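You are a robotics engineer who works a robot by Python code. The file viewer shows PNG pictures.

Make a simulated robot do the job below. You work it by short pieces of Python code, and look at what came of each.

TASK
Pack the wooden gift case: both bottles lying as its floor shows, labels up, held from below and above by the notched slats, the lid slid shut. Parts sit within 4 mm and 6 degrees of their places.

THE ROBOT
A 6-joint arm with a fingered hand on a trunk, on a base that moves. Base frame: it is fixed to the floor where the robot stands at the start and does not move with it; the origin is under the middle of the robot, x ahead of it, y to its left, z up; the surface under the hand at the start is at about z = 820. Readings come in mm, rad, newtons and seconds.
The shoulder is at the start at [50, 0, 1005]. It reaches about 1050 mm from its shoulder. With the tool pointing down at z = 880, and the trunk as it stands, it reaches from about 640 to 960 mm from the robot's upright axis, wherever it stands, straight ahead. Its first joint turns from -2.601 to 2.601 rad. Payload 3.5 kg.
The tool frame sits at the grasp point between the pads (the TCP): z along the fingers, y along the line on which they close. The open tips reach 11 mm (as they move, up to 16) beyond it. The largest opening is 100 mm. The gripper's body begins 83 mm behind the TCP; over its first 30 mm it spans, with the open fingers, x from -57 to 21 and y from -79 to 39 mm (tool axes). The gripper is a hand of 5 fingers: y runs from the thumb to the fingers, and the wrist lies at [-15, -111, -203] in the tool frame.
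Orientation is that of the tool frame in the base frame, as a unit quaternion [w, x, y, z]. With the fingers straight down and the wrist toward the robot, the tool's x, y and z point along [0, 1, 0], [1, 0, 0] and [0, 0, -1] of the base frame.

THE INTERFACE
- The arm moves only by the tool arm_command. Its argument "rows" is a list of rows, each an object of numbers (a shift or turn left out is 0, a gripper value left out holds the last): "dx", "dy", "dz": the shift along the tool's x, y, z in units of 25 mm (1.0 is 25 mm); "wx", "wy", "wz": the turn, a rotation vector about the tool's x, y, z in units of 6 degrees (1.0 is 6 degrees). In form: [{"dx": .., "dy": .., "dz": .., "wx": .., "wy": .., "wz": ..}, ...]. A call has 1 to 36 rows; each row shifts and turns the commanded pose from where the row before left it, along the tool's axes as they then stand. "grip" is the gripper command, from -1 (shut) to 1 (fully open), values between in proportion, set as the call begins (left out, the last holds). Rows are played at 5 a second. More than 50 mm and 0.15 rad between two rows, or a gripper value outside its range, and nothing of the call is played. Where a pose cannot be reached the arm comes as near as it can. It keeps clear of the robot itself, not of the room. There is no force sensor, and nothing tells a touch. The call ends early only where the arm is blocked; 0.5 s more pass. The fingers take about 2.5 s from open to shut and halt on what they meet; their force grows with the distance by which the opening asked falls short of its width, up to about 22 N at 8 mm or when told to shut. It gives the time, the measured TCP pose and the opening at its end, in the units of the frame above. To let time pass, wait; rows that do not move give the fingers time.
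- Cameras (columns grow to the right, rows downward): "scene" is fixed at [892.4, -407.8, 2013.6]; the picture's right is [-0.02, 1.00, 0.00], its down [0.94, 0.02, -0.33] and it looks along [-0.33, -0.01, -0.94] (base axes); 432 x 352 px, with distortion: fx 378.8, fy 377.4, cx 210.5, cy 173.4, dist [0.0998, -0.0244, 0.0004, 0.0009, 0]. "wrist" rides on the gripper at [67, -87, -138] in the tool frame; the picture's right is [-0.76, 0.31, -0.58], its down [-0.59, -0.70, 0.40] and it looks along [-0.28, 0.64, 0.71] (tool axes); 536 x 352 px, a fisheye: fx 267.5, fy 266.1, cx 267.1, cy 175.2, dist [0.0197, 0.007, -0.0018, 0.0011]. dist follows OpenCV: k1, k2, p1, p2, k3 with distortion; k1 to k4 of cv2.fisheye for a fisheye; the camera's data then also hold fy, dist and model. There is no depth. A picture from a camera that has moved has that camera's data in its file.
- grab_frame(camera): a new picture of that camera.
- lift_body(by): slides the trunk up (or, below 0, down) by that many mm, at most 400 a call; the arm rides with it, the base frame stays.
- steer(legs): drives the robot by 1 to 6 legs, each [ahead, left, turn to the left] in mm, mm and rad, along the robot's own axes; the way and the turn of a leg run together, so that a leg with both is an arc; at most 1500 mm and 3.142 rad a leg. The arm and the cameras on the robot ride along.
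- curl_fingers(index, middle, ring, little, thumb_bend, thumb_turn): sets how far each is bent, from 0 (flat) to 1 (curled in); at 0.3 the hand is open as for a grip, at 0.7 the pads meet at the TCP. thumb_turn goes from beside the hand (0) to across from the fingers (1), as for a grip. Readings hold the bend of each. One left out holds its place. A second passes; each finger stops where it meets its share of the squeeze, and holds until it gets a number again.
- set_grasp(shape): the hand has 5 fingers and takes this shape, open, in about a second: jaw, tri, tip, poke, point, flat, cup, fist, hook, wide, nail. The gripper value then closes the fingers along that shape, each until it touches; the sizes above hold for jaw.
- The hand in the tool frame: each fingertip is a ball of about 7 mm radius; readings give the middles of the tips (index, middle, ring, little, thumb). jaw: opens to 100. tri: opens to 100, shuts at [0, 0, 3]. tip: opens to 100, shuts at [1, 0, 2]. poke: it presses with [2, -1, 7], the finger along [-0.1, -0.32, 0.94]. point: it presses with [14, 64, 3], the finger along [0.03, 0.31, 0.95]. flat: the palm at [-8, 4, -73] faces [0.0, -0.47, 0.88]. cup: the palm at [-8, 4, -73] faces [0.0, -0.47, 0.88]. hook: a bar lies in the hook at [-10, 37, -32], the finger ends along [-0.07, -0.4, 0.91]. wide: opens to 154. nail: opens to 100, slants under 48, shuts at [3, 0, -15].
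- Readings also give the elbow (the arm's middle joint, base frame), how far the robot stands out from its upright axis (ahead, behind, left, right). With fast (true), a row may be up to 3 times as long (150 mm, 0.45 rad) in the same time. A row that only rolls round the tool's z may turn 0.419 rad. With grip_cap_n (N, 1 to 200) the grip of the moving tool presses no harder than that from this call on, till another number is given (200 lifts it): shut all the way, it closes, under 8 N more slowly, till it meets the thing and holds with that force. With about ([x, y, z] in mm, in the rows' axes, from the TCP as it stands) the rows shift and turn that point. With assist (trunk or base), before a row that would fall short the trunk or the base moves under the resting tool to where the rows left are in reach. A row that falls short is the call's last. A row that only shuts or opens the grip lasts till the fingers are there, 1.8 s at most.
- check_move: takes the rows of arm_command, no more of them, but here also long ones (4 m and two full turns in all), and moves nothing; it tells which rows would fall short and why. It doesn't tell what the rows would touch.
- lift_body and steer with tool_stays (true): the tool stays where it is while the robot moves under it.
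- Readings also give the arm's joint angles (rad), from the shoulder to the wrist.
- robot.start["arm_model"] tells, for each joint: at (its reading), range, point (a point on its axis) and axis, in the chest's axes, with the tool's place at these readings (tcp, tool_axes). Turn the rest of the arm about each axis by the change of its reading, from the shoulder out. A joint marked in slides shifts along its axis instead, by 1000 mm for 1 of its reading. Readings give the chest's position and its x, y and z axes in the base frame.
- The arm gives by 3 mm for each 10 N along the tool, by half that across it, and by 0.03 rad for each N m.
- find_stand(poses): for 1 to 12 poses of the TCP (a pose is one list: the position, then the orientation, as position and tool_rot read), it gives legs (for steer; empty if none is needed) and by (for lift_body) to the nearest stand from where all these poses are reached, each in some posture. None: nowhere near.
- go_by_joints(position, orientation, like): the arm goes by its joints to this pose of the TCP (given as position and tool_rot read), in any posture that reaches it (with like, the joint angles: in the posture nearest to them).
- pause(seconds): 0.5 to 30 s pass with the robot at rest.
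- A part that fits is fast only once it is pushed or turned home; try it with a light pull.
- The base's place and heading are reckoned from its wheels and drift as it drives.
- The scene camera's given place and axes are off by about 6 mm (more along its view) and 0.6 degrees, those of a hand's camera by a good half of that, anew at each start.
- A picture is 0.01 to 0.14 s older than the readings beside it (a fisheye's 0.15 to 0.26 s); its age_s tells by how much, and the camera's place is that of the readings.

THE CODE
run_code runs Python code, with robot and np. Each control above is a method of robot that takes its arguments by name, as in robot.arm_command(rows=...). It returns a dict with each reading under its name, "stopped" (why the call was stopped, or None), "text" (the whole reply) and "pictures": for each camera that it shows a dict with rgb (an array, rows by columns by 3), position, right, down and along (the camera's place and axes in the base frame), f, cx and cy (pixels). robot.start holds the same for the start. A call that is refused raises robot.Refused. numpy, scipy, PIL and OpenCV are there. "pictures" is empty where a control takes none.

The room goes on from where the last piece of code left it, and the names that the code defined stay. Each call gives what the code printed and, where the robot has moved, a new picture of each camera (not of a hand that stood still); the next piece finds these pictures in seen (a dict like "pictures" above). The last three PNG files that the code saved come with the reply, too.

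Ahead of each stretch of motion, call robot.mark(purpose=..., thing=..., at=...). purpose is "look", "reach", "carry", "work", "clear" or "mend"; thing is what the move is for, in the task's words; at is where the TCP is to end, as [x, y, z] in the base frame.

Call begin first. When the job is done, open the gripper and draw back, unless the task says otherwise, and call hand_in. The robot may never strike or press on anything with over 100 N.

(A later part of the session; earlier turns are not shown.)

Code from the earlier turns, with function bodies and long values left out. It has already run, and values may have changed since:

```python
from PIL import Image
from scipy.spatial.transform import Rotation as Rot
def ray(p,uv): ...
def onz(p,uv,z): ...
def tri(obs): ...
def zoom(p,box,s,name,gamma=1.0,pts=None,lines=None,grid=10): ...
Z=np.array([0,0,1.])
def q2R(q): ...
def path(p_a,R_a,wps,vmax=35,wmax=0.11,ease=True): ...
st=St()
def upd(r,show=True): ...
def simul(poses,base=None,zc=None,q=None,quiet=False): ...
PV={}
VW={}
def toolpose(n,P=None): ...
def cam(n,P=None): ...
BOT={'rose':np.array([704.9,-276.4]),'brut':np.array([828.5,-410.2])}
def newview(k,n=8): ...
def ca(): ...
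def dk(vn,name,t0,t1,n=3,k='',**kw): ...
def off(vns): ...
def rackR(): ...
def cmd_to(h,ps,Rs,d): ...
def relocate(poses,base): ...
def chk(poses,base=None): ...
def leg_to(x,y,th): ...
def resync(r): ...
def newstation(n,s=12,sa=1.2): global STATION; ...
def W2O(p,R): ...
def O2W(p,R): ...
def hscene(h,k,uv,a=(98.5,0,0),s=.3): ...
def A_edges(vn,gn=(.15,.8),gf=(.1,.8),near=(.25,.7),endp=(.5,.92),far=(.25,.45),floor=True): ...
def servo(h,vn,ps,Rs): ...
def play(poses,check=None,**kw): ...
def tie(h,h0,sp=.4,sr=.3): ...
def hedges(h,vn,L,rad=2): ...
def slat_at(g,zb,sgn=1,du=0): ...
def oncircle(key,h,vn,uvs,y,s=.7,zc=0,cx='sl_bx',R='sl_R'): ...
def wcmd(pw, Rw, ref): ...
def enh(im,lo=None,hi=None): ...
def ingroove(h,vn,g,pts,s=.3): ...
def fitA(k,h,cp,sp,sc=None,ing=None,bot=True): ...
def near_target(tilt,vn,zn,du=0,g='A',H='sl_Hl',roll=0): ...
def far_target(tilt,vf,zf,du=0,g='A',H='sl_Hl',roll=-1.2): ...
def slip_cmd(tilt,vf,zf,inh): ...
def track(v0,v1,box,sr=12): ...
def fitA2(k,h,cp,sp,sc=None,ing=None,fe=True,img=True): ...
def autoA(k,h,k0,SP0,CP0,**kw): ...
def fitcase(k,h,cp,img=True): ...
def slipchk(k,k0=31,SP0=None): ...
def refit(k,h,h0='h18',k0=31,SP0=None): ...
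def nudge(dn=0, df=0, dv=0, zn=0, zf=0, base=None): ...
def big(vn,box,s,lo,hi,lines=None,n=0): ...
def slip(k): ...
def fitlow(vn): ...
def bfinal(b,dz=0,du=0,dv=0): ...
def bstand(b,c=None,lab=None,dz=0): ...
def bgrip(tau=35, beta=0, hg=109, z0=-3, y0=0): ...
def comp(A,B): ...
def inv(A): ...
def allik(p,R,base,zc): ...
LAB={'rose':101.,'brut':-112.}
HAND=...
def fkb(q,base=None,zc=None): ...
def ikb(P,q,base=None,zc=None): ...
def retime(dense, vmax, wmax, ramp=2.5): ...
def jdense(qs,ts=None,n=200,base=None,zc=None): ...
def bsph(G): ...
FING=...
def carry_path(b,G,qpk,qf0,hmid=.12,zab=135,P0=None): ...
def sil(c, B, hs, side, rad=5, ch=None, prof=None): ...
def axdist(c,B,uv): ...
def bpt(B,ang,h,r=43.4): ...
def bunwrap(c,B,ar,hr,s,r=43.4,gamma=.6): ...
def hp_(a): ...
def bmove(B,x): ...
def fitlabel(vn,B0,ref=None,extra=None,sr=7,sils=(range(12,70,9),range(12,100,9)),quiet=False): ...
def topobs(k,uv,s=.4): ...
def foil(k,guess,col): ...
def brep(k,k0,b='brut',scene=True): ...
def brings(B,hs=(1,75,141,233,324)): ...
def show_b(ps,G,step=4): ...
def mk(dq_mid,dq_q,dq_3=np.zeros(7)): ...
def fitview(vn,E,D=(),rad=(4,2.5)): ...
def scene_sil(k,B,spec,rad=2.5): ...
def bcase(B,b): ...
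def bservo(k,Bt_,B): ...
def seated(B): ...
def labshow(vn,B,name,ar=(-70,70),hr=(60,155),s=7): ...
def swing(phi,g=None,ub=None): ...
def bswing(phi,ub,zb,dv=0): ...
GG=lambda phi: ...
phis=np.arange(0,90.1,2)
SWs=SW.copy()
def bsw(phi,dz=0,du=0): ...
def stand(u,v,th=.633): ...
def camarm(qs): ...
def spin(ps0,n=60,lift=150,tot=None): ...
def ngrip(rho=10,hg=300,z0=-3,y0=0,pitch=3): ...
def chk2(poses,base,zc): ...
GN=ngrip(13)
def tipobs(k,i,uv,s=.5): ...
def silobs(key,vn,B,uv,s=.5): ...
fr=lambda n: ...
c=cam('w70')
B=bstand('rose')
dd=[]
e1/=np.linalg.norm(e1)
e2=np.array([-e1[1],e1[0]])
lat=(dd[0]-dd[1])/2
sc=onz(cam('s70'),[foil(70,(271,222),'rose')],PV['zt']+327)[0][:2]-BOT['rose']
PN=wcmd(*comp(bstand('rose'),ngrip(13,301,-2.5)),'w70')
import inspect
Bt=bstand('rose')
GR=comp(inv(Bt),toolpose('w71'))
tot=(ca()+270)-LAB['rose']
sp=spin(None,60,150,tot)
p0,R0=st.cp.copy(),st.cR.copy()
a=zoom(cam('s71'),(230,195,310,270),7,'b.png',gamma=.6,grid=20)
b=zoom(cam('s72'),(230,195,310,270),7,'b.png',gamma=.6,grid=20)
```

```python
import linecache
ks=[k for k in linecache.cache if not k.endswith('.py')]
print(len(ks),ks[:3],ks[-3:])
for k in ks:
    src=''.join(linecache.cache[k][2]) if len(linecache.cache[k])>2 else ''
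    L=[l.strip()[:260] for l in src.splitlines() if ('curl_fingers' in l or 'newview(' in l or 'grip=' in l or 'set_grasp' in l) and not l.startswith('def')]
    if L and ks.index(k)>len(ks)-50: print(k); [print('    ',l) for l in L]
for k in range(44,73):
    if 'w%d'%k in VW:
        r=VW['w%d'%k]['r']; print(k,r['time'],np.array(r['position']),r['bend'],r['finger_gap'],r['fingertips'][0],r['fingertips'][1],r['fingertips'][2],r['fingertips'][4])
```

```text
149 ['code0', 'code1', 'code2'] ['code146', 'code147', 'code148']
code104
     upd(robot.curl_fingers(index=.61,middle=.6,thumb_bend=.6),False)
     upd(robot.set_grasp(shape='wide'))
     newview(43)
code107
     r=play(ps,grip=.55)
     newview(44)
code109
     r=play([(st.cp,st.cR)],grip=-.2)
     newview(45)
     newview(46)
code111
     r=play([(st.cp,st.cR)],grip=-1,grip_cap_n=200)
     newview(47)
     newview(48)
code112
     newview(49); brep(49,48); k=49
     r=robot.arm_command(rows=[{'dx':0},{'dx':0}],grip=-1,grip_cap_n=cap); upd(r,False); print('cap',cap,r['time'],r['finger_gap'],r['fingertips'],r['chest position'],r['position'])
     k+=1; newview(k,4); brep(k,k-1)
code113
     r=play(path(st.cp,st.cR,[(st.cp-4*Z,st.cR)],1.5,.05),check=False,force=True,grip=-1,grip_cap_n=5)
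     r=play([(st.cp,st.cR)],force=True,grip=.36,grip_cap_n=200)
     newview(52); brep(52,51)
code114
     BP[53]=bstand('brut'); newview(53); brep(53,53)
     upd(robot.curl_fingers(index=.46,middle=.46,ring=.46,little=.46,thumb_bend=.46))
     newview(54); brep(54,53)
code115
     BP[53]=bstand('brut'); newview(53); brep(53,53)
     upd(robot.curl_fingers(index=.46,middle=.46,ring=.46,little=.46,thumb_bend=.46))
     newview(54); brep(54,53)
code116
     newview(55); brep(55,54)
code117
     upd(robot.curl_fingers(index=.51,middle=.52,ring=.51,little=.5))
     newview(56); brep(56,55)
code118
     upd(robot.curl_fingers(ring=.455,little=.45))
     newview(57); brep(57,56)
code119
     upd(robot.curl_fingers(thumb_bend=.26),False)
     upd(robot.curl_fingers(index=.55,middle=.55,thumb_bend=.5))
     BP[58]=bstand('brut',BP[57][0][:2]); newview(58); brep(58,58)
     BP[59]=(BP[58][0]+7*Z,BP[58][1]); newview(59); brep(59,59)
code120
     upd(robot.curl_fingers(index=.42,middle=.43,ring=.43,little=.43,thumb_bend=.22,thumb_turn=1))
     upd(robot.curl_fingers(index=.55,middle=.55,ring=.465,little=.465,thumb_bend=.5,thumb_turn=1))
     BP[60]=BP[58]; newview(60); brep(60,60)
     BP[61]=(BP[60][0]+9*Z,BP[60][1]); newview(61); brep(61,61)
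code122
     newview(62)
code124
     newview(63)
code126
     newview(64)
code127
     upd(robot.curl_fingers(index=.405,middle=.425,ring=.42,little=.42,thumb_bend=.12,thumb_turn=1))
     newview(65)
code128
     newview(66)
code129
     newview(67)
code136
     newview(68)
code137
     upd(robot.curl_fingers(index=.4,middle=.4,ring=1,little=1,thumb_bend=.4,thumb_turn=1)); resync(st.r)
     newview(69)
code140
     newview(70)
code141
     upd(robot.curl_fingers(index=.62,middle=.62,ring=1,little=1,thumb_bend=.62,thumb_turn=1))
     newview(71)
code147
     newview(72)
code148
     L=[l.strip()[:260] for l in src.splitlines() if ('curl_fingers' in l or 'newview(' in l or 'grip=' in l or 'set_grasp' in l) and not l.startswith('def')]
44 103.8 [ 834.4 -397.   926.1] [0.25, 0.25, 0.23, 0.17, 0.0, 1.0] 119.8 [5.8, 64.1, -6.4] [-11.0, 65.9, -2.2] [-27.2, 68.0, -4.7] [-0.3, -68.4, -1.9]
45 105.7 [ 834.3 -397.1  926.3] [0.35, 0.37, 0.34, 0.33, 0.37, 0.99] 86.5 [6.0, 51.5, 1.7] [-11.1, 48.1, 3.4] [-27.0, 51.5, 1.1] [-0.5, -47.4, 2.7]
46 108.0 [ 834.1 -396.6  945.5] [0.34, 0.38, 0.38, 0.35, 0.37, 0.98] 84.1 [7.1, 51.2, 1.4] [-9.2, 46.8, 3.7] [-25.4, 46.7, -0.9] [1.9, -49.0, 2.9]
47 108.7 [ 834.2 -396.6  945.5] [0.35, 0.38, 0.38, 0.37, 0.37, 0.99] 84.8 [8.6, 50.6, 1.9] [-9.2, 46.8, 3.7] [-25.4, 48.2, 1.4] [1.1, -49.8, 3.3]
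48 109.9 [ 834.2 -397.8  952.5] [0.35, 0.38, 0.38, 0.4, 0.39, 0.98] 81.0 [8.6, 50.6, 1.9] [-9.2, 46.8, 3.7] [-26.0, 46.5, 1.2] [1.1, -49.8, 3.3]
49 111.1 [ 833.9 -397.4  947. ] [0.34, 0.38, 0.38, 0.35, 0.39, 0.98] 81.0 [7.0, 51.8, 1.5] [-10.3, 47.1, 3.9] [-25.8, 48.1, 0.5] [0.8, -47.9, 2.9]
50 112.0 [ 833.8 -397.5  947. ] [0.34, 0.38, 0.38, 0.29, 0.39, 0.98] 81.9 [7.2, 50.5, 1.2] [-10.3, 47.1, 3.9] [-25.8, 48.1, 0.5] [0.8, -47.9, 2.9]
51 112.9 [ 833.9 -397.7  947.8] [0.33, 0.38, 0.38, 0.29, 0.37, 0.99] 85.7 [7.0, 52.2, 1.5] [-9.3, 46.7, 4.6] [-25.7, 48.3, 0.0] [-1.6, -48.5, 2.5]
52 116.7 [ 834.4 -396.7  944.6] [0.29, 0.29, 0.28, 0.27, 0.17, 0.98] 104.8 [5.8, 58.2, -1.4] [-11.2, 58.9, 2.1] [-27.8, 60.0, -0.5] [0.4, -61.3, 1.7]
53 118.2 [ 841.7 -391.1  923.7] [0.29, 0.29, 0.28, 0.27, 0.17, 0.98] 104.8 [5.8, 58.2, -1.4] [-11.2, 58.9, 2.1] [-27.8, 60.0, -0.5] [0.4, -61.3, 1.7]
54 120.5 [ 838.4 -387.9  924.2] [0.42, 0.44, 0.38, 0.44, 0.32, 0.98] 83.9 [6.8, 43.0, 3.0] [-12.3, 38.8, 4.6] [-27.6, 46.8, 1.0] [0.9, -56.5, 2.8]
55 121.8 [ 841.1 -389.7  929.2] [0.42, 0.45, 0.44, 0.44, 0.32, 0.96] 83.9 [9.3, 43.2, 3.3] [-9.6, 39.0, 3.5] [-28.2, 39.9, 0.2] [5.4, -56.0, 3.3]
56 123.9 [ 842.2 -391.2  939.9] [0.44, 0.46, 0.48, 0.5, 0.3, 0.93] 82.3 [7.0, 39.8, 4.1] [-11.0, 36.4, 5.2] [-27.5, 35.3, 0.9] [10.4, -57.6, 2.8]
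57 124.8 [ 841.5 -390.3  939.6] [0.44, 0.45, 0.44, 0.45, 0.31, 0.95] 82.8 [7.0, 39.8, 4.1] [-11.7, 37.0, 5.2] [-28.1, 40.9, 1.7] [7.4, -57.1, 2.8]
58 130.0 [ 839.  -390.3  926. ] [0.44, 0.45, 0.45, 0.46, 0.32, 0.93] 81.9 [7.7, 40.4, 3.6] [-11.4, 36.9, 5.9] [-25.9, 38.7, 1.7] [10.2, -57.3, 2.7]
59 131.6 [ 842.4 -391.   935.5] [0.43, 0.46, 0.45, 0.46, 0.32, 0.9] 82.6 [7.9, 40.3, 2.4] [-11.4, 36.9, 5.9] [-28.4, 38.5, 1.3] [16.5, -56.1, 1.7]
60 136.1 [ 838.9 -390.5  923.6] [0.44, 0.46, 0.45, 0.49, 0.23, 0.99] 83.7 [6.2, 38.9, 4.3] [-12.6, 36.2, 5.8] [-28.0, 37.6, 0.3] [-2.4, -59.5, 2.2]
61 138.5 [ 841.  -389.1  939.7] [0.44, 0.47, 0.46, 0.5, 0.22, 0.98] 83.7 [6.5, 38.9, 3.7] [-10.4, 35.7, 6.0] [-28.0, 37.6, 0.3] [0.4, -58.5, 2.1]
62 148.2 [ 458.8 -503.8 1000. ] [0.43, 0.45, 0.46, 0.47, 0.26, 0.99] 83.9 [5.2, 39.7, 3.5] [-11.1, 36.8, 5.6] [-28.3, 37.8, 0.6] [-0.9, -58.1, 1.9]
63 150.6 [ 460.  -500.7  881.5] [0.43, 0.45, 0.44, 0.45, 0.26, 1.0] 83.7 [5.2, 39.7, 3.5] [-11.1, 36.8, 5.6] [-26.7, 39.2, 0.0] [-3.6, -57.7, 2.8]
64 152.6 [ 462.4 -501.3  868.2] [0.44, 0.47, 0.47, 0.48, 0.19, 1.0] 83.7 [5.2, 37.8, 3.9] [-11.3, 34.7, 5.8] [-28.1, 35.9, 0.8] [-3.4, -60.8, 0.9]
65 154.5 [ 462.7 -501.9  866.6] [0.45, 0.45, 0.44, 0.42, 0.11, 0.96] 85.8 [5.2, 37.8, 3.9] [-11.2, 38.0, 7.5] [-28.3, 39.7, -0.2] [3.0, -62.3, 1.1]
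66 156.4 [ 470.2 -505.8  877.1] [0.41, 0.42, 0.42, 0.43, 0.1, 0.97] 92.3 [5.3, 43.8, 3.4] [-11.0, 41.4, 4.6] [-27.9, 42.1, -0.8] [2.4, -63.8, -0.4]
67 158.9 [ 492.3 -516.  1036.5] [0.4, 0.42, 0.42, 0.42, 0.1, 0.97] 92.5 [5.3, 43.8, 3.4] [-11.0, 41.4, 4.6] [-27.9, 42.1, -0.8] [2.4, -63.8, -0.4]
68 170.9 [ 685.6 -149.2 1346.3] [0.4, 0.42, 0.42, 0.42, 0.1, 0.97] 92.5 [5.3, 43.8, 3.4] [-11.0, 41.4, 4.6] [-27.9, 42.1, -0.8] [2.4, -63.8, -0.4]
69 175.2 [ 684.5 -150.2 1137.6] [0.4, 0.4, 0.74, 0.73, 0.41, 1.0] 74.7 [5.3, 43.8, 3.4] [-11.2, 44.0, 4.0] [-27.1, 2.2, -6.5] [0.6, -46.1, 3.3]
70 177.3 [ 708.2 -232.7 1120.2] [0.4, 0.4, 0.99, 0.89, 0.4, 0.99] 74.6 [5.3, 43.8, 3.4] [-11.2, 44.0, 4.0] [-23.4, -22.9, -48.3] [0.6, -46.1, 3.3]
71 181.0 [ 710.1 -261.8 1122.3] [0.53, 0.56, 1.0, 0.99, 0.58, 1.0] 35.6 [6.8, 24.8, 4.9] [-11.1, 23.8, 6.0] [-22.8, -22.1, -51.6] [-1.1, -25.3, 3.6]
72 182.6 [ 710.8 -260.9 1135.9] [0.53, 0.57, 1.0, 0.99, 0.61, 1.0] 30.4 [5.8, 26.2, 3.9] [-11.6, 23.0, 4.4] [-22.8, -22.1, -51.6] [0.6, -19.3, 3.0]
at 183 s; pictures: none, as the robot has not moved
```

```python
for k in (44,45,46,48,54,55,56,58,59,60,61,62,63,70,71,72):
    v=VW['w%d'%k]; r=v['r']; cp,cR=v['cmd']; R=q2R(r['tool_rot'])
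    print(k,'err',np.array(r['position'])-cp,'rot(tool)',np.degrees(Rot.from_matrix(cR.T@R).as_rotvec()),'chest z',r['chest position'][2])
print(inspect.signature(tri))
for k,uw in ((71,(231.5,211)),(72,(256,216))):
    us=foil(k,(272,222),'rose')
    cs,cw=cam('s%d'%k),cam('w%d'%k); d1,d2=ray(cs,us[None])[0],ray(cw,np.array([uw]))[0]
    A=np.c_[d1,-d2]; t=np.linalg.lstsq(A,cw['position']-cs['position'],rcond=None)[0]; X1=cs['position']+t[0]*d1; X2=cw['position']+t[1]*d2
    tp,tR=toolpose('w%d'%k); print(k,X1,X2,'tool',(X2-tp)@tR, 'h',X2[2]-PV['zt'])
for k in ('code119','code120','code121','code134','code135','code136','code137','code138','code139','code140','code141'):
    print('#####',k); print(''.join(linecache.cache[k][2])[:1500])
```

```text
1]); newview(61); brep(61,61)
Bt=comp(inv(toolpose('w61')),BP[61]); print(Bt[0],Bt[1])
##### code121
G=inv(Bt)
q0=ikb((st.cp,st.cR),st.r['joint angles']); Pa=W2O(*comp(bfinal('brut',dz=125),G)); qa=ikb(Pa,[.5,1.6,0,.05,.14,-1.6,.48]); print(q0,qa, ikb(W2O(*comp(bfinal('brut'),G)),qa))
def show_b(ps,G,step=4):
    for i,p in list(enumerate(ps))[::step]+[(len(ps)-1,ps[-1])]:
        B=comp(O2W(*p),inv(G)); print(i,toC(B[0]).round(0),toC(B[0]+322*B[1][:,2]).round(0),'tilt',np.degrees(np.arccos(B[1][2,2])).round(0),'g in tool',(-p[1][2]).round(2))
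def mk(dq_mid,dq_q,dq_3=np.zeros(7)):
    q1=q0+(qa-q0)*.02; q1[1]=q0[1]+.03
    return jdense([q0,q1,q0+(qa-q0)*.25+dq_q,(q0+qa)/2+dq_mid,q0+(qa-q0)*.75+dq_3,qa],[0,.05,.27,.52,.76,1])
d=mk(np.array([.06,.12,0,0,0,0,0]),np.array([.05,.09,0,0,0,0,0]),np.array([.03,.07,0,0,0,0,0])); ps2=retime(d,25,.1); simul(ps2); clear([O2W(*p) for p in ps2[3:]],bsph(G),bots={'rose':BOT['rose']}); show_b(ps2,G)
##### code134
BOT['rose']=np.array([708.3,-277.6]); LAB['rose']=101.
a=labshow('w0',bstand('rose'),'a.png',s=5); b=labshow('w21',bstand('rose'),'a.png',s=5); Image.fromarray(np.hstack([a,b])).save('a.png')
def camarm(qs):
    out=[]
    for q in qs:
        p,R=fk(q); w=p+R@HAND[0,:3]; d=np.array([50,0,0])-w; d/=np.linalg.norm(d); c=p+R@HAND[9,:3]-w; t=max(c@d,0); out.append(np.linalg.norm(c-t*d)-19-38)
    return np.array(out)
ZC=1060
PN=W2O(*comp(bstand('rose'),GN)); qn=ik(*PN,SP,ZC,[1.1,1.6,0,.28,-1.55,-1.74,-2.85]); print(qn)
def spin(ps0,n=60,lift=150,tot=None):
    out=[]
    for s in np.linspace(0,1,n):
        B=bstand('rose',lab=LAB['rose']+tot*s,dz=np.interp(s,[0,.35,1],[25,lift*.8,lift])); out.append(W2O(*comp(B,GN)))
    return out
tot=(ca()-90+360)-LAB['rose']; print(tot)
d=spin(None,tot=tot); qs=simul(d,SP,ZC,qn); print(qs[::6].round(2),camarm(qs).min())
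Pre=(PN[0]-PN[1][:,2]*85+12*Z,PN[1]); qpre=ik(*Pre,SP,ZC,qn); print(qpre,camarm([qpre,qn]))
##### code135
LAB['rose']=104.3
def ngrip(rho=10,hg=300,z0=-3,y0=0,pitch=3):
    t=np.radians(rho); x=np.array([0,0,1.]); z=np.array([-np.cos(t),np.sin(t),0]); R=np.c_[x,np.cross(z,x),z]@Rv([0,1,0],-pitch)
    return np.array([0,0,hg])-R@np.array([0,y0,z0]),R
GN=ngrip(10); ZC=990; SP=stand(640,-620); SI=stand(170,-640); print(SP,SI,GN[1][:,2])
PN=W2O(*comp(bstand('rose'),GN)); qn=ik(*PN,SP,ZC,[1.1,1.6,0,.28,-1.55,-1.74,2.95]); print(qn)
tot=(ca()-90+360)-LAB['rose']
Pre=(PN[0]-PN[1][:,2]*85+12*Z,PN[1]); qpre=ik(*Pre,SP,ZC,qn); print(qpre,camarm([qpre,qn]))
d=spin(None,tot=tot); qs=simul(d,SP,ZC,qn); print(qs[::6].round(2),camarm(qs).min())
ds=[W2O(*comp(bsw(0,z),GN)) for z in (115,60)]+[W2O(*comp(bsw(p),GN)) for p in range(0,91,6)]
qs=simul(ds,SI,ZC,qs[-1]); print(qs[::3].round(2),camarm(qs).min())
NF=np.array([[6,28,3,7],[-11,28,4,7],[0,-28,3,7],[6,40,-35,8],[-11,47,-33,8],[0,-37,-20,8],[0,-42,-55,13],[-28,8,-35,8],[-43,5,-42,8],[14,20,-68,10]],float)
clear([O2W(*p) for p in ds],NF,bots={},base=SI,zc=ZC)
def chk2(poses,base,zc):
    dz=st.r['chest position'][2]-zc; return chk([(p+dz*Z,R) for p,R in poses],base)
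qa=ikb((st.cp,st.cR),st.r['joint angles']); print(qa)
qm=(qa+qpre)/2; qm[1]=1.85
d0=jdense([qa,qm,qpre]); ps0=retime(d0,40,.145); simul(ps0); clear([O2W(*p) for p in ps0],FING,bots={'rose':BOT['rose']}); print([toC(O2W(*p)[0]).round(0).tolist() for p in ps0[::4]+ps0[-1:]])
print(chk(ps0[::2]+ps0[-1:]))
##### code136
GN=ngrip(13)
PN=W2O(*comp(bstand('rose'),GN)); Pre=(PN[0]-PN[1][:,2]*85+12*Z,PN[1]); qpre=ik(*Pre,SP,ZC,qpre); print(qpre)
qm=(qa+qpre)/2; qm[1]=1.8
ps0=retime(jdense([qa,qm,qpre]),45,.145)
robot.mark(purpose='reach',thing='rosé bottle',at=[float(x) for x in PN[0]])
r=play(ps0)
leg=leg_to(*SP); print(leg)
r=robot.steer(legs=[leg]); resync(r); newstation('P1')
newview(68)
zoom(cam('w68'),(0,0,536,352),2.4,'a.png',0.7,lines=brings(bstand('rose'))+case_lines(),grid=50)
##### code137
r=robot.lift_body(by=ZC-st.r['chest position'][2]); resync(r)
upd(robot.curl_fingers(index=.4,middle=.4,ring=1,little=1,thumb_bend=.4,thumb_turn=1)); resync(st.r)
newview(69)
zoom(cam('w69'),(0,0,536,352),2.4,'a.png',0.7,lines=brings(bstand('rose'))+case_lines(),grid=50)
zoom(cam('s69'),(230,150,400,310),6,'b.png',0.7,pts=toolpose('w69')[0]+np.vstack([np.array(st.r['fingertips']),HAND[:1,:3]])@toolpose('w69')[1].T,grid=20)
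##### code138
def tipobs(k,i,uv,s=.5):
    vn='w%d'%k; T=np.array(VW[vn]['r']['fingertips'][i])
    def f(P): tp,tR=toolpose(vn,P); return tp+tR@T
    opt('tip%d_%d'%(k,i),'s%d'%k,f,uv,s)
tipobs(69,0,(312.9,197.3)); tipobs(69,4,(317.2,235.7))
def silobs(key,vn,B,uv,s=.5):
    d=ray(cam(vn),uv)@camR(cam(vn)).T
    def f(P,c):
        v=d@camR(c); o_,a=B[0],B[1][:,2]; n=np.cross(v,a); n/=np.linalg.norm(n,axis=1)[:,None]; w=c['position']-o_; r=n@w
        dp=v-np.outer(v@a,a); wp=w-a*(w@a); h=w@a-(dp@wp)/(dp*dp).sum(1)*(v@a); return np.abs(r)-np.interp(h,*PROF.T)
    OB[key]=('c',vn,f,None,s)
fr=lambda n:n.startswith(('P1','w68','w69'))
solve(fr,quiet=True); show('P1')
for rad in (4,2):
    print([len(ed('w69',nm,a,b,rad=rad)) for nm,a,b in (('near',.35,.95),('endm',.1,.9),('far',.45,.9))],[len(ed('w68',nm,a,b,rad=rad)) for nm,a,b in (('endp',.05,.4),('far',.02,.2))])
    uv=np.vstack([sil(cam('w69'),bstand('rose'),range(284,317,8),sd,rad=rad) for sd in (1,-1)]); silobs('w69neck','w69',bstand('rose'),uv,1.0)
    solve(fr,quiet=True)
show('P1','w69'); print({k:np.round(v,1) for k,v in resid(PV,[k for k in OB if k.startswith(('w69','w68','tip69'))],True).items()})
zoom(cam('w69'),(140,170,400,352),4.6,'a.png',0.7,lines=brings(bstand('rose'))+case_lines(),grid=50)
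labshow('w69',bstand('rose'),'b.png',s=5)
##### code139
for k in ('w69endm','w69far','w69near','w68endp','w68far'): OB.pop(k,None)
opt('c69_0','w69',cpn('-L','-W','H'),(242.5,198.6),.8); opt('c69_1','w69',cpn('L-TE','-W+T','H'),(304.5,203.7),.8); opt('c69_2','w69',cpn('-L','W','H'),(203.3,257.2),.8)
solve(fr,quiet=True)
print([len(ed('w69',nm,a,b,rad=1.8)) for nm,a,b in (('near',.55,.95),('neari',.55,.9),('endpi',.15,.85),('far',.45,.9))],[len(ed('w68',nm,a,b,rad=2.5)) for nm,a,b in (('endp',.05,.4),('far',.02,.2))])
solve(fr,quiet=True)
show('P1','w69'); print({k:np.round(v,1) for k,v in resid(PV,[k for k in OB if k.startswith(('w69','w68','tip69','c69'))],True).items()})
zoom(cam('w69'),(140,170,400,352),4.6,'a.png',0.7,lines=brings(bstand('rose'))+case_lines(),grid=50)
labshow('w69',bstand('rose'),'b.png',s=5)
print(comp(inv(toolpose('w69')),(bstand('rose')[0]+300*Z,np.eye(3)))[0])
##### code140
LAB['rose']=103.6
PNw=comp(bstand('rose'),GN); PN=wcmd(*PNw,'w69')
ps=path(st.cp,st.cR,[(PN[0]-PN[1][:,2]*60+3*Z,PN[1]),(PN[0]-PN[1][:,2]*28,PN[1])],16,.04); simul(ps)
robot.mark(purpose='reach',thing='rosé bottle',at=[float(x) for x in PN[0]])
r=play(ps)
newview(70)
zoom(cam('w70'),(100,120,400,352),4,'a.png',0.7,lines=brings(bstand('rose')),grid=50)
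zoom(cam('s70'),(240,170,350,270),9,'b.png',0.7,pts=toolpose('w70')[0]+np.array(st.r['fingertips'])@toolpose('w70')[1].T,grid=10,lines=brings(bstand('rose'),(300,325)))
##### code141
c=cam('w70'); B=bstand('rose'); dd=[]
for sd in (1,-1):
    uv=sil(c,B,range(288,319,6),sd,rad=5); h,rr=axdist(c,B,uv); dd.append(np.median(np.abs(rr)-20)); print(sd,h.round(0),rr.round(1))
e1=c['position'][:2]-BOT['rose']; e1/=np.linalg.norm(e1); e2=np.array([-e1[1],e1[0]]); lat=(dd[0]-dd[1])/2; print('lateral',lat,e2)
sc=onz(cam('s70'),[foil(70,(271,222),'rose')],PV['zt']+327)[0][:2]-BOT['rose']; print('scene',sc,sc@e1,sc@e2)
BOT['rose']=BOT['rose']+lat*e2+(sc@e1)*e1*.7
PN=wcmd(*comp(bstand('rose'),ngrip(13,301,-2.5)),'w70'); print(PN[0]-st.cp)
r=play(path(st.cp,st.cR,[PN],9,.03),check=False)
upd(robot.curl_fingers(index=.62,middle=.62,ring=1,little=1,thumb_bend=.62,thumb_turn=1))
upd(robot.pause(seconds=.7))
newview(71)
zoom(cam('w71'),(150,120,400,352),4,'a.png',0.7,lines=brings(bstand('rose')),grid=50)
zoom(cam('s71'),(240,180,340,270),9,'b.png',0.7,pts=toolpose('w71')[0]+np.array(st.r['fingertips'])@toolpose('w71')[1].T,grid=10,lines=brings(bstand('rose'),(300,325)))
at 183 s; pictures: none, as the robot has not moved
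```

```python
for k in (44,45,46,48,54,55,56,58,59,60,61,62,63,70,71,72):
    v=VW['w%d'%k]; r=v['r']; cp,cR=v['cmd']; R=q2R(r['tool_rot'])
    print(k,'err',np.array(r['position'])-cp,'rot(tool)',np.degrees(Rot.from_matrix(cR.T@R).as_rotvec()),'chest z',r['chest position'][2])
def toptri(k,uw,g=(272,222)):
    us=foil(k,g,'rose')
    cs,cw=cam('s%d'%k),cam('w%d'%k); d1,d2=ray(cs,us[None])[0],ray(cw,np.array([uw]))[0]
    A=np.c_[d1,-d2]; t=np.linalg.lstsq(A,cw['position']-cs['position'],rcond=None)[0]; X1=cs['position']+t[0]*d1; X2=cw['position']+t[1]*d2
    tp,tR=toolpose('w%d'%k); print(k,X1,X2,'tool',(X2-tp)@tR, 'h',X2[2]-PV['zt'])
for k,uw in ((71,(231.5,211)),(72,(256,216))): toptri(k,uw)
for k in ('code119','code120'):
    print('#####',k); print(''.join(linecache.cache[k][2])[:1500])
print(robot.start.keys())
print({k:v for k,v in robot.start.items() if k not in ('pictures','text','arm_model')})
```

```text
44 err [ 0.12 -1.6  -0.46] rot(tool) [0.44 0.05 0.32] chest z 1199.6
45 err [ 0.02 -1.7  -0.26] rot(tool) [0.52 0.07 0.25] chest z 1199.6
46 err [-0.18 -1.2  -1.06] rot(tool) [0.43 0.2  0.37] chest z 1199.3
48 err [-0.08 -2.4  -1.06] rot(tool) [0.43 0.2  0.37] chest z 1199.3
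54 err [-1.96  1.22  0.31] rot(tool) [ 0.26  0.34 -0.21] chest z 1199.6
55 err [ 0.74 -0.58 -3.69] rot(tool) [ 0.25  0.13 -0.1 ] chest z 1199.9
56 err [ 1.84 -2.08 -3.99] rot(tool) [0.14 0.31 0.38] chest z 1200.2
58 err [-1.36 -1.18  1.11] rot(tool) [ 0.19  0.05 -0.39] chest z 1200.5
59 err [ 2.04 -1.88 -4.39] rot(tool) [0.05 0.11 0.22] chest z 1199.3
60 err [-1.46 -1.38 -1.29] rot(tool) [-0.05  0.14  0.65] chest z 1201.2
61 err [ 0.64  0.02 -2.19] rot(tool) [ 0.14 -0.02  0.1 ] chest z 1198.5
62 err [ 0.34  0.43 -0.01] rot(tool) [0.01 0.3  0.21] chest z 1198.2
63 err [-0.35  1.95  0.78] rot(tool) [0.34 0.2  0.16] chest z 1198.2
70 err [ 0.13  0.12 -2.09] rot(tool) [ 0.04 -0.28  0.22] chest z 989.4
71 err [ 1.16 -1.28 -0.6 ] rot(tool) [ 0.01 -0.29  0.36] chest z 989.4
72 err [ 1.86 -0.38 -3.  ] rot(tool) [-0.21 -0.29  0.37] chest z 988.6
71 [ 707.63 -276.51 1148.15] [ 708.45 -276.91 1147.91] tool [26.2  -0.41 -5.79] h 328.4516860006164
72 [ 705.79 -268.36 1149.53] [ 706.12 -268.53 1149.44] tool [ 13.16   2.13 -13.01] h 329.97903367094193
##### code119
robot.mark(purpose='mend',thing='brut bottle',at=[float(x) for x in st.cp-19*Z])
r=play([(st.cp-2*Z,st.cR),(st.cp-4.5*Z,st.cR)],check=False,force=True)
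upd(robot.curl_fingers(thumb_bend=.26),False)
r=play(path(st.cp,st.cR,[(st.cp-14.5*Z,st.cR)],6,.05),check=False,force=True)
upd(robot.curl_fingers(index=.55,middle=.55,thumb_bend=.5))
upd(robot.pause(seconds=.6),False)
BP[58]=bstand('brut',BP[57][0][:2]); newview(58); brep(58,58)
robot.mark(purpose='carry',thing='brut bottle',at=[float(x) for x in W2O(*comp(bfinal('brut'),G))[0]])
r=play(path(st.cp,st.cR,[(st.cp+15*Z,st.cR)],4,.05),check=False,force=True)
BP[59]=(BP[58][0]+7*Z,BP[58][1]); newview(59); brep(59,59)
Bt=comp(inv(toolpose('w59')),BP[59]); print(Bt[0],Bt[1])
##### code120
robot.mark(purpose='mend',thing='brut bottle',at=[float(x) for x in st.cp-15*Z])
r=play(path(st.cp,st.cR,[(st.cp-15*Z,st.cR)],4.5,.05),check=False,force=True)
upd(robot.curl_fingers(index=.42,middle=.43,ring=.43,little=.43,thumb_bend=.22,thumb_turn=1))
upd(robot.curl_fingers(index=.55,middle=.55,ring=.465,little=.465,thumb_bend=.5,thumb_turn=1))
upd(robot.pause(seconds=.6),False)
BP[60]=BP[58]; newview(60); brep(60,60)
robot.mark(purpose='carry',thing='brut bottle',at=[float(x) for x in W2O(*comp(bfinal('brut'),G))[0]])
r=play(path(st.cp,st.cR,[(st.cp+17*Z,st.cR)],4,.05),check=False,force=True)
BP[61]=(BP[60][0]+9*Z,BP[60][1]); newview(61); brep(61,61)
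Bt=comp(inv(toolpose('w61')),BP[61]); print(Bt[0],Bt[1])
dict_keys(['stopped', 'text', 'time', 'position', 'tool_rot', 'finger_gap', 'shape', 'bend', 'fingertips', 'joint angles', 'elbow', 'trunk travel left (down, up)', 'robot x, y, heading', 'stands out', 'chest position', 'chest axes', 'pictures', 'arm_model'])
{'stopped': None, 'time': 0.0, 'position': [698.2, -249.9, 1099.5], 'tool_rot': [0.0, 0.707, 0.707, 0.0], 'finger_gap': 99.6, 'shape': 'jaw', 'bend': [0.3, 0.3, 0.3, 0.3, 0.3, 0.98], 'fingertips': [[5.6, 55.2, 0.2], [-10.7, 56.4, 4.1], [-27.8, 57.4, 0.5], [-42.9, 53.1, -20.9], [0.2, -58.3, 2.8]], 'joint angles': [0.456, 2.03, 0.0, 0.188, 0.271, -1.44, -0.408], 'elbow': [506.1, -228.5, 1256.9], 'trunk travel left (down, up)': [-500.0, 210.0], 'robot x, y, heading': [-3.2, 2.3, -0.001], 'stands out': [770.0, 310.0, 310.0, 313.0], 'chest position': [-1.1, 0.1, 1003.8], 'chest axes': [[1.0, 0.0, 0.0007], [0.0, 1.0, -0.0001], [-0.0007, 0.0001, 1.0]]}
at 183 s; pictures: none, as the robot has not moved
```

```python
GN=ngrip(13,296,-1.5)
PN=wcmd(*comp(bstand('rose'),GN),'w70')
robot.mark(purpose='mend',thing='rosé bottle',at=[float(x) for x in PN[0]])
zt_=st.cR[:,2]
play([(st.cp+zt_*2.5-Z*1,st.cR),(st.cp+zt_*5.5-Z*2,st.cR),(st.cp+zt_*7-Z*3,st.cR)],check=False)
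upd(robot.curl_fingers(index=.45,middle=.46,ring=1,little=1,thumb_bend=.47,thumb_turn=1))
print(PN[0]-st.cp)
play(path(st.cp,st.cR,[PN],7,.03),check=False)
newview(73)
zoom(cam('w73'),(150,120,400,352),4,'a.png',0.7,lines=brings(bstand('rose')),grid=50)
zoom(cam('s73'),(240,180,340,270),9,'b.png',0.7,pts=toolpose('w73')[0]+np.array(st.r['fingertips'])@toolpose('w73')[1].T,grid=10,lines=brings(bstand('rose'),(300,325)))
print(foil(73,(271,222),'rose'))
```

```text
t 183.5 stopped None pos [ 711.9 -267.7 1133.2] err [ 2.69 -0.19 -2.37] rot err deg [ 0.3  -0.24 -0.12] gap 30.4
 q [1.114, 1.749, 0.0, 0.311, -1.559, -1.731, 2.937] chest [74.9, 250.6, 988.7] base [77.7, 253.1, 0.658]
 tips [[5.8, 26.2, 3.9], [-11.0, 22.0, 5.1], [-22.8, -22.1, -51.6], [-34.3, -18.7, -53.0], [1.6, -18.9, 3.7]] bend [0.53, 0.57, 1.0, 0.99, 0.61, 1.0]
t 184.9 stopped None pos [ 711.4 -267.7 1133.3] err [ 2.19 -0.19 -2.27] rot err deg [ 0.42 -0.35 -0.12] gap 60.6
 q [1.115, 1.749, 0.0, 0.311, -1.557, -1.731, 2.937] chest [74.6, 250.9, 988.6] base [77.7, 253.2, 0.658]
 tips [[5.9, 39.3, 3.8], [-10.3, 36.2, 3.6], [-22.2, -22.1, -50.7], [-32.7, -20.4, -55.2], [0.3, -36.3, 1.8]] bend [0.45, 0.46, 1.0, 1.0, 0.46, 1.0]
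[ -0.31   7.98 -17.61]
t 186.2 stopped None pos [ 708.2 -259.3 1116.8] err [-0.7   0.23 -1.16] rot err deg [ 0.3  -0.24 -0.12] gap 60.6
 q [1.105, 1.73, 0.0, 0.304, -1.555, -1.74, 2.958] chest [75.4, 251.1, 989.5] base [77.7, 253.2, 0.658]
 tips [[5.9, 39.3, 3.8], [-10.3, 36.2, 3.6], [-22.2, -22.1, -50.7], [-32.7, -20.4, -55.2], [0.3, -36.3, 1.8]] bend [0.45, 0.46, 1.0, 1.0, 0.46, 1.0]
[270.89 222.2 ]
at 186 s; pictures: scene, wrist, a.png, b.png
```

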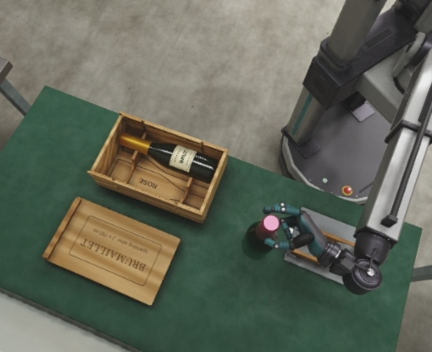

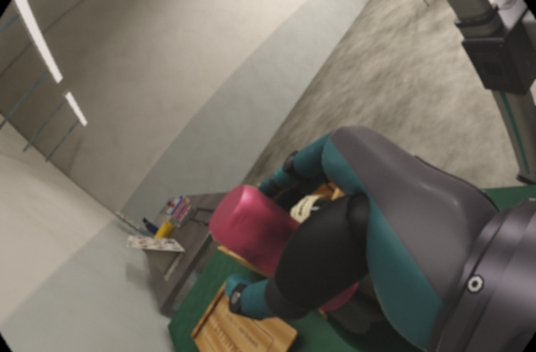

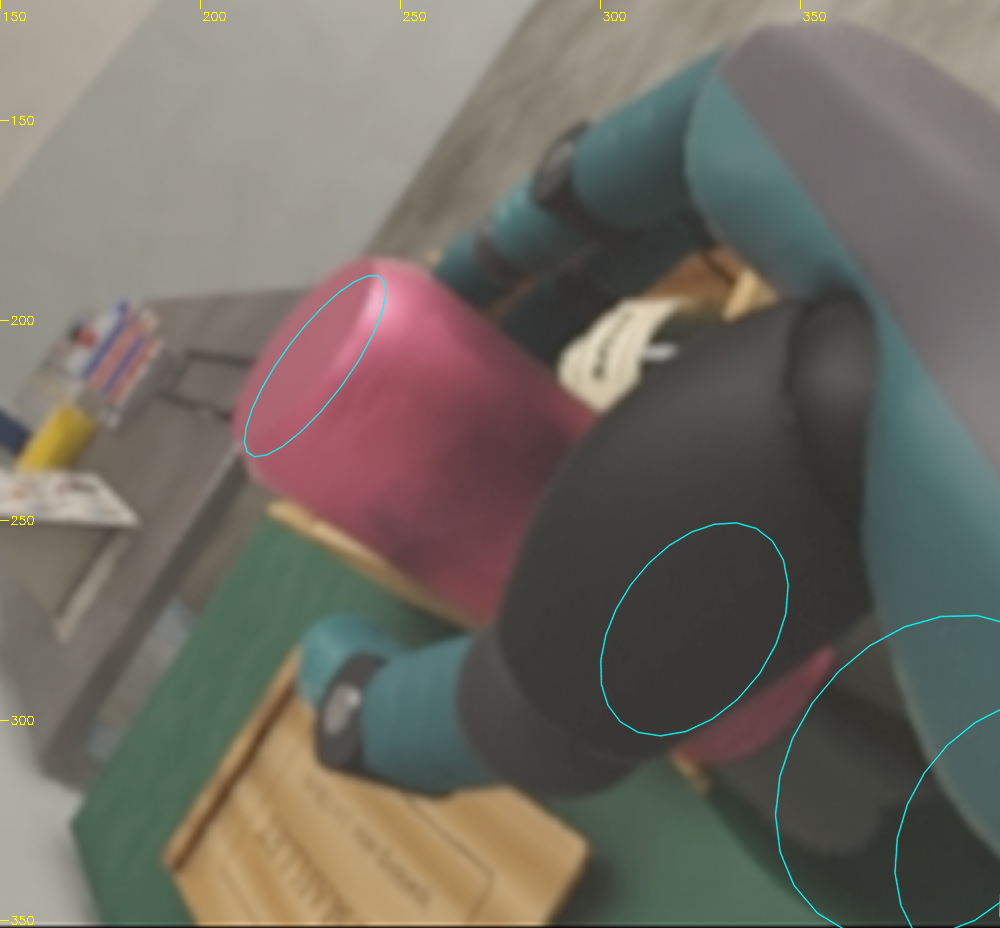

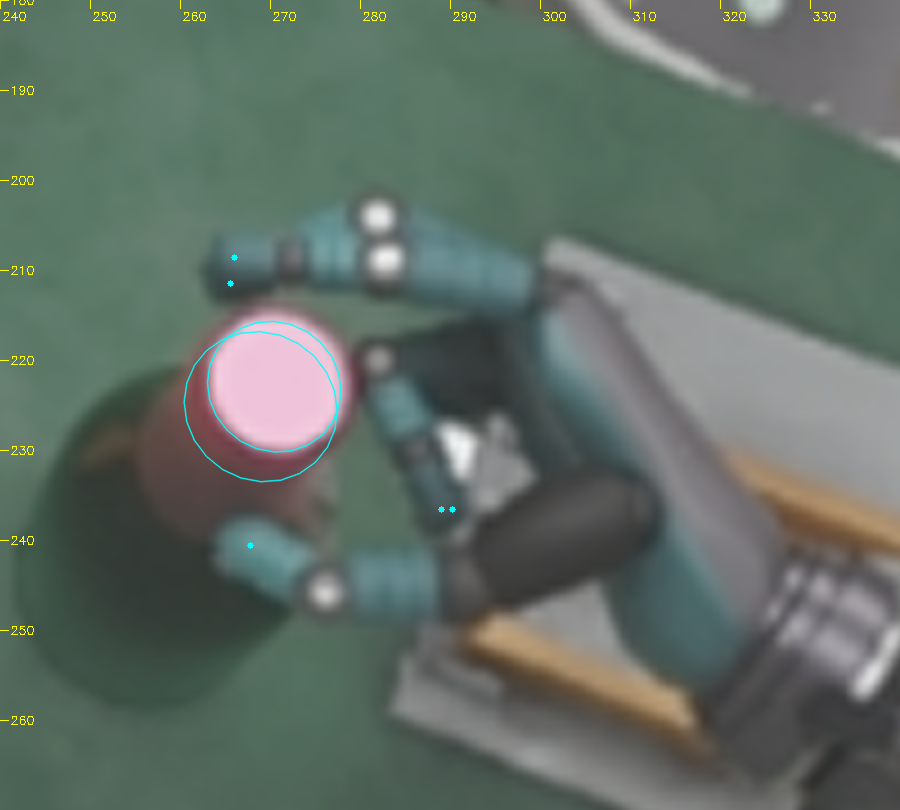

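```python
upd(robot.curl_fingers(index=.75,middle=.75,ring=1,little=1,thumb_bend=.78,thumb_turn=1))
upd(robot.pause(seconds=.8))
newview(74)
def topw(k,guess=None):
    # pink outline of the neck in the wrist picture -> neck axis and top in the tool frame
    c=cam('w%d'%k); T=toolpose('w%d'%k); return c,T
print(foil(74,(271,222),'rose'))
a=zoom(cam('w73'),(190,140,380,340),3,'a.png',grid=20); b=zoom(cam('w74'),(190,140,380,340),3,'a.png',grid=20)
Image.fromarray(np.hstack([a,b])).save('a.png')
zoom(cam('s74'),(240,190,320,260),10,'b.png',0.7,pts=toolpose('w74')[0]+np.array(st.r['fingertips'])@toolpose('w74')[1].T,grid=10,lines=brings(bstand('rose'),(296,)))
```

```text
t 187.5 stopped None pos [ 711.  -259.2 1118.4] err [2.1  0.33 0.44] rot err deg [ 0.37 -0.52 -0.06] gap 36.1
 q [1.105, 1.731, 0.0, 0.304, -1.553, -1.738, 2.962] chest [75.6, 251.1, 989.6] base [77.8, 253.1, 0.658]
 tips [[8.1, 29.7, 4.6], [-11.7, 30.1, 4.9], [-22.2, -22.1, -50.7], [-32.7, -20.4, -55.2], [-1.7, -20.9, 6.6]] bend [0.51, 0.51, 1.0, 1.0, 0.66, 1.0]
t 188.3 stopped None pos [ 711.3 -259.3 1118.5] err [2.4  0.23 0.54] rot err deg [ 0.25 -0.52 -0.07] gap 36.1
 q [1.105, 1.731, 0.0, 0.304, -1.553, -1.738, 2.962] chest [75.6, 251.1, 989.5] base [77.7, 253.2, 0.658]
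 tips [[8.1, 29.7, 4.6], [-11.7, 30.1, 4.9], [-22.2, -22.1, -50.7], [-32.7, -20.4, -55.2], [-1.7, -20.9, 6.6]] bend [0.51, 0.51, 1.0, 1.0, 0.66, 1.0]
[270.31 220.75]
at 188 s; pictures: scene, wrist, a.png, b.png
```

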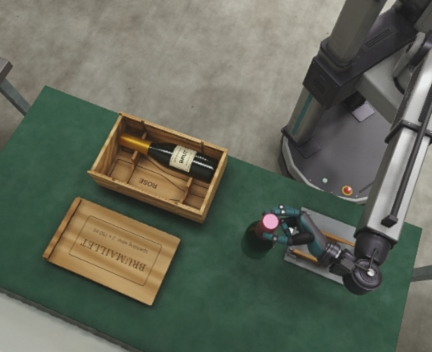

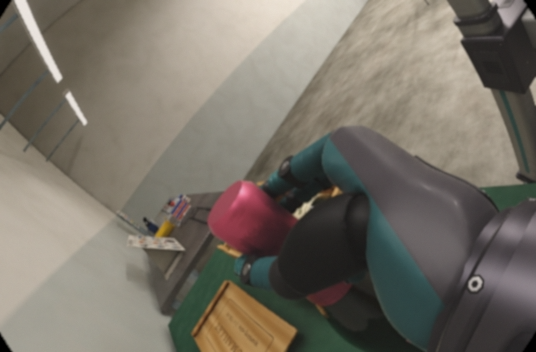

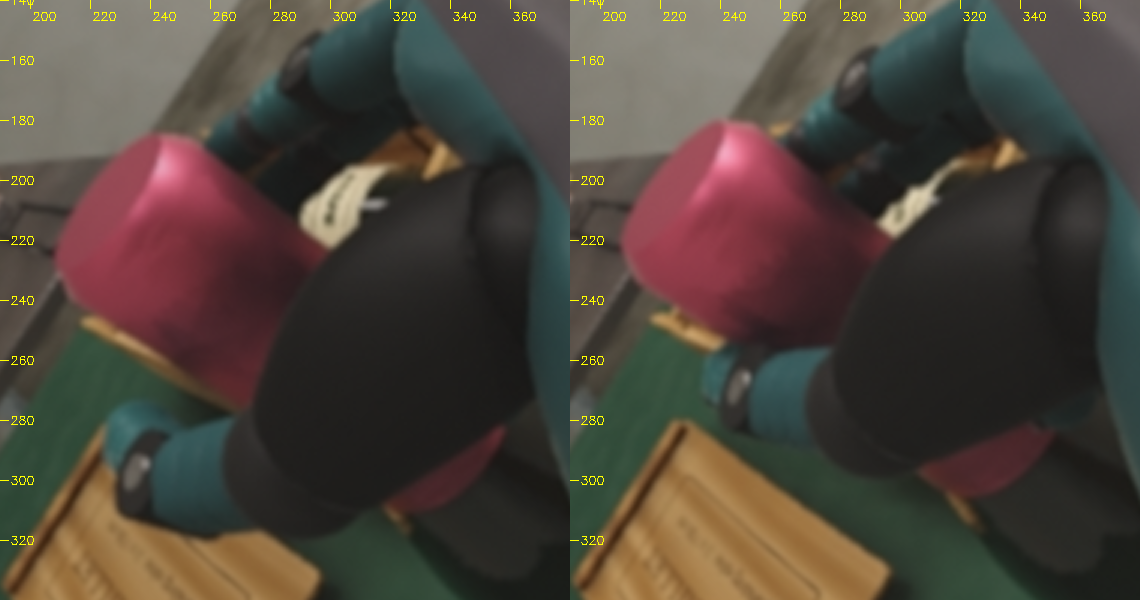

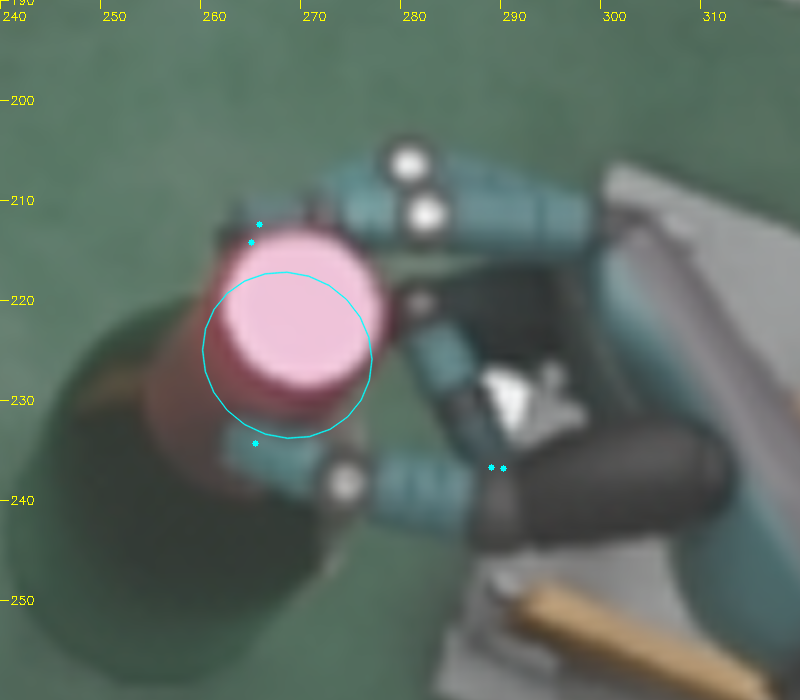

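```python
robot.mark(purpose='carry',thing='rosé bottle',at=[float(x) for x in comp(bfinal('rose'),GN)[0]])
p0,R0=st.cp.copy(),st.cR.copy()
play([(p0+Z*d,R0) for d in (1.5,4,7,10,13,15)],check=False)
newview(75)
a=zoom(cam('w74'),(190,140,380,340),3,'a.png',grid=20); b=zoom(cam('w75'),(190,140,380,340),3,'a.png',grid=20)
Image.fromarray(np.hstack([a,b])).save('a.png')
a=zoom(cam('s74'),(230,195,310,270),7,'b.png',gamma=.6,grid=20); b=zoom(cam('s75'),(230,195,310,270),7,'b.png',gamma=.6,grid=20)
Image.fromarray(np.hstack([a,b])).save('b.png')
print(foil(75,(271,223),'rose'))
```

```text
t 189.7 stopped None pos [ 710.8 -262.5 1129.4] err [ 1.9  -2.97 -3.56] rot err deg [ 0.48 -0.52 -0.18] gap 38.8
 q [1.107, 1.747, 0.0, 0.307, -1.553, -1.738, 2.946] chest [76.1, 250.2, 989.9] base [77.7, 253.2, 0.658]
 tips [[8.4, 29.5, 5.0], [-11.7, 30.1, 4.9], [-22.2, -22.1, -50.7], [-32.7, -20.4, -55.2], [-13.7, -19.3, 3.7]] bend [0.51, 0.51, 1.0, 1.0, 0.66, 1.0]
[270.27 220.53]
at 190 s; pictures: scene, wrist, a.png, b.png
```

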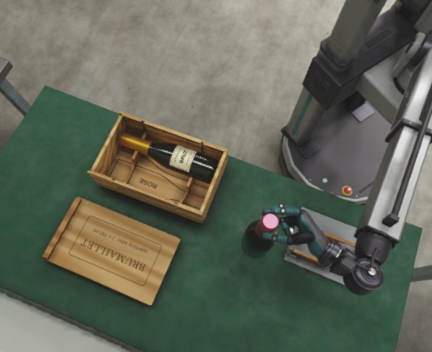

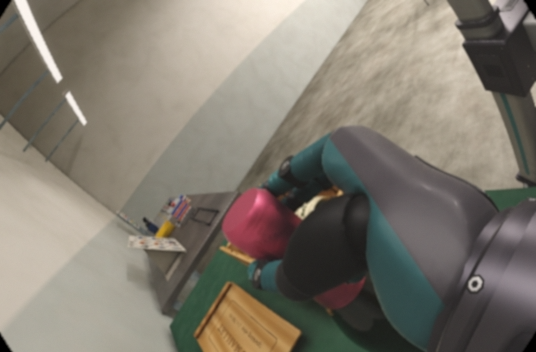

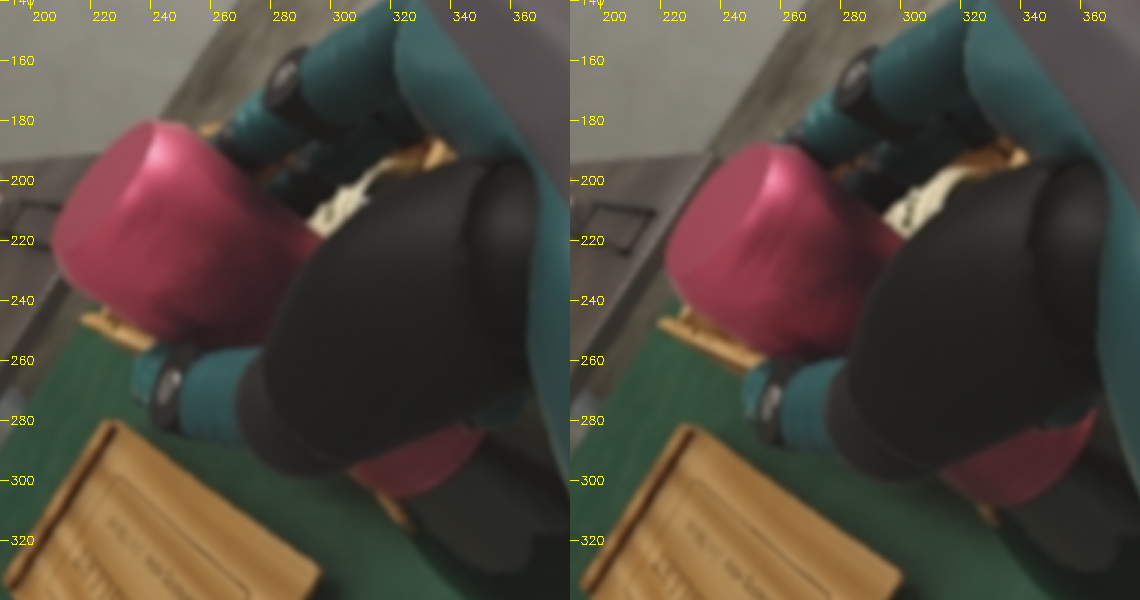

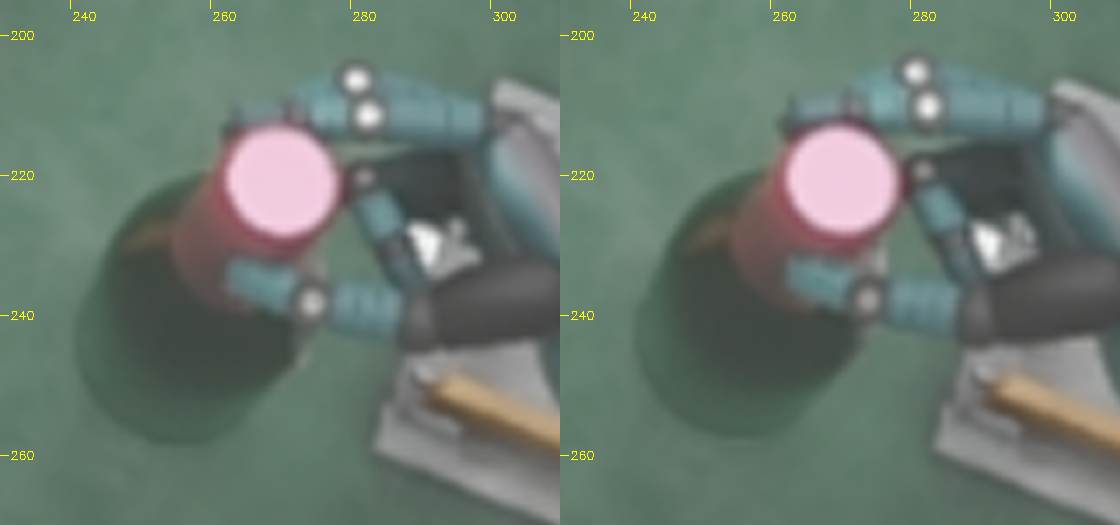

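```python
GN=ngrip(13,298,-4)
PN=wcmd(*comp(bstand('rose'),GN),'w73')
robot.mark(purpose='mend',thing='rosé bottle',at=[float(x) for x in PN[0]])
play([(st.cp-Z*d,st.cR) for d in (2,6,10,12)],check=False)
upd(robot.curl_fingers(index=.42,middle=.43,ring=1,little=1,thumb_bend=.43,thumb_turn=1))
play(path(st.cp,st.cR,[(PN[0]-PN[1][:,2]*44,PN[1])],14,.03),check=False)
upd(robot.curl_fingers(index=.42,middle=.43,ring=.43,little=.41,thumb_bend=.43,thumb_turn=1))
if max(st.r['bend'][2:4])>.47: upd(robot.pause(seconds=1.0))
newview(76)
zoom(cam('w76'),(120,120,400,352),4,'a.png',0.7,lines=brings(bstand('rose')),grid=50)
zoom(cam('s76'),(240,180,340,270),9,'b.png',0.7,pts=toolpose('w76')[0]+np.array(st.r['fingertips'])@toolpose('w76')[1].T,grid=10,lines=brings(bstand('rose'),(300,325)))
print(foil(76,(271,222),'rose'))
labshow('w76',bstand('rose'),'c.png',s=5);
```

```text
t 190.8 stopped None pos [ 708.9 -259.9 1125.2] err [-0.   -0.37  4.24] rot err deg [-0.5  -0.02  0.01] gap 38.1
 q [1.105, 1.735, 0.0, 0.304, -1.567, -1.735, 2.955] chest [75.1, 250.2, 989.5] base [77.7, 253.1, 0.658]
 tips [[9.8, 29.9, 4.7], [-11.4, 31.0, 4.9], [-22.2, -22.1, -50.7], [-32.7, -20.4, -55.2], [-9.3, -19.9, 4.4]] bend [0.5, 0.51, 1.0, 1.0, 0.66, 1.0]
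t 191.9 stopped None pos [ 710.1 -257.3 1119.9] err [ 1.2   2.23 -1.06] rot err deg [0.07 0.1  0.01] gap 68.5
 q [1.103, 1.731, 0.0, 0.304, -1.562, -1.74, 2.953] chest [75.6, 250.0, 989.2] base [77.7, 253.2, 0.658]
 tips [[6.3, 41.5, 4.3], [-10.9, 41.6, 3.6], [-22.2, -22.1, -50.7], [-32.7, -20.4, -55.2], [0.1, -42.6, 3.2]] bend [0.43, 0.43, 1.0, 1.0, 0.42, 0.99]
t 193.4 stopped None pos [ 707.7 -216.5 1121.3] err [0.44 1.52 0.  ] rot err deg [ 0.15  0.06 -0.12] gap 69.2
 q [1.056, 1.737, 0.0, 0.284, -1.571, -1.785, 2.948] chest [75.6, 250.1, 989.2] base [77.7, 253.2, 0.658]
 tips [[5.9, 42.7, 3.4], [-10.9, 41.6, 3.6], [-22.2, -22.1, -50.7], [-32.7, -20.4, -55.2], [0.3, -43.0, 3.6]] bend [0.42, 0.43, 1.0, 1.0, 0.43, 0.99]
t 194.7 stopped None pos [ 707.9 -216.2 1121.3] err [0.64 1.82 0.  ] rot err deg [ 0.15  0.06 -0.12] gap 69.2
 q [1.056, 1.737, 0.0, 0.284, -1.571, -1.787, 2.948] chest [75.6, 250.1, 989.2] base [77.7, 253.2, 0.658]
 tips [[5.9, 42.7, 3.4], [-10.9, 41.6, 3.6], [-25.8, -2.3, -17.3], [-36.9, -4.2, -29.5], [0.3, -43.0, 3.6]] bend [0.42, 0.43, 0.8, 0.83, 0.43, 0.99]
t 195.7 stopped None pos [ 707.9 -216.2 1121.3] err [0.64 1.82 0.  ] rot err deg [ 0.15  0.06 -0.12] gap 69.2
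 q [1.056, 1.737, 0.0, 0.284, -1.571, -1.787, 2.948] chest [75.6, 250.1, 989.2] base [77.7, 253.2, 0.658]
 tips [[5.9, 42.7, 3.4], [-10.9, 41.6, 3.6], [-26.5, 28.7, -3.8], [-36.9, 13.3, -18.7], [0.3, -43.0, 3.6]] bend [0.42, 0.43, 0.55, 0.72, 0.43, 1.0]
[269.75 220.51]
at 196 s; pictures: scene, wrist, a.png, b.png, c.png
```

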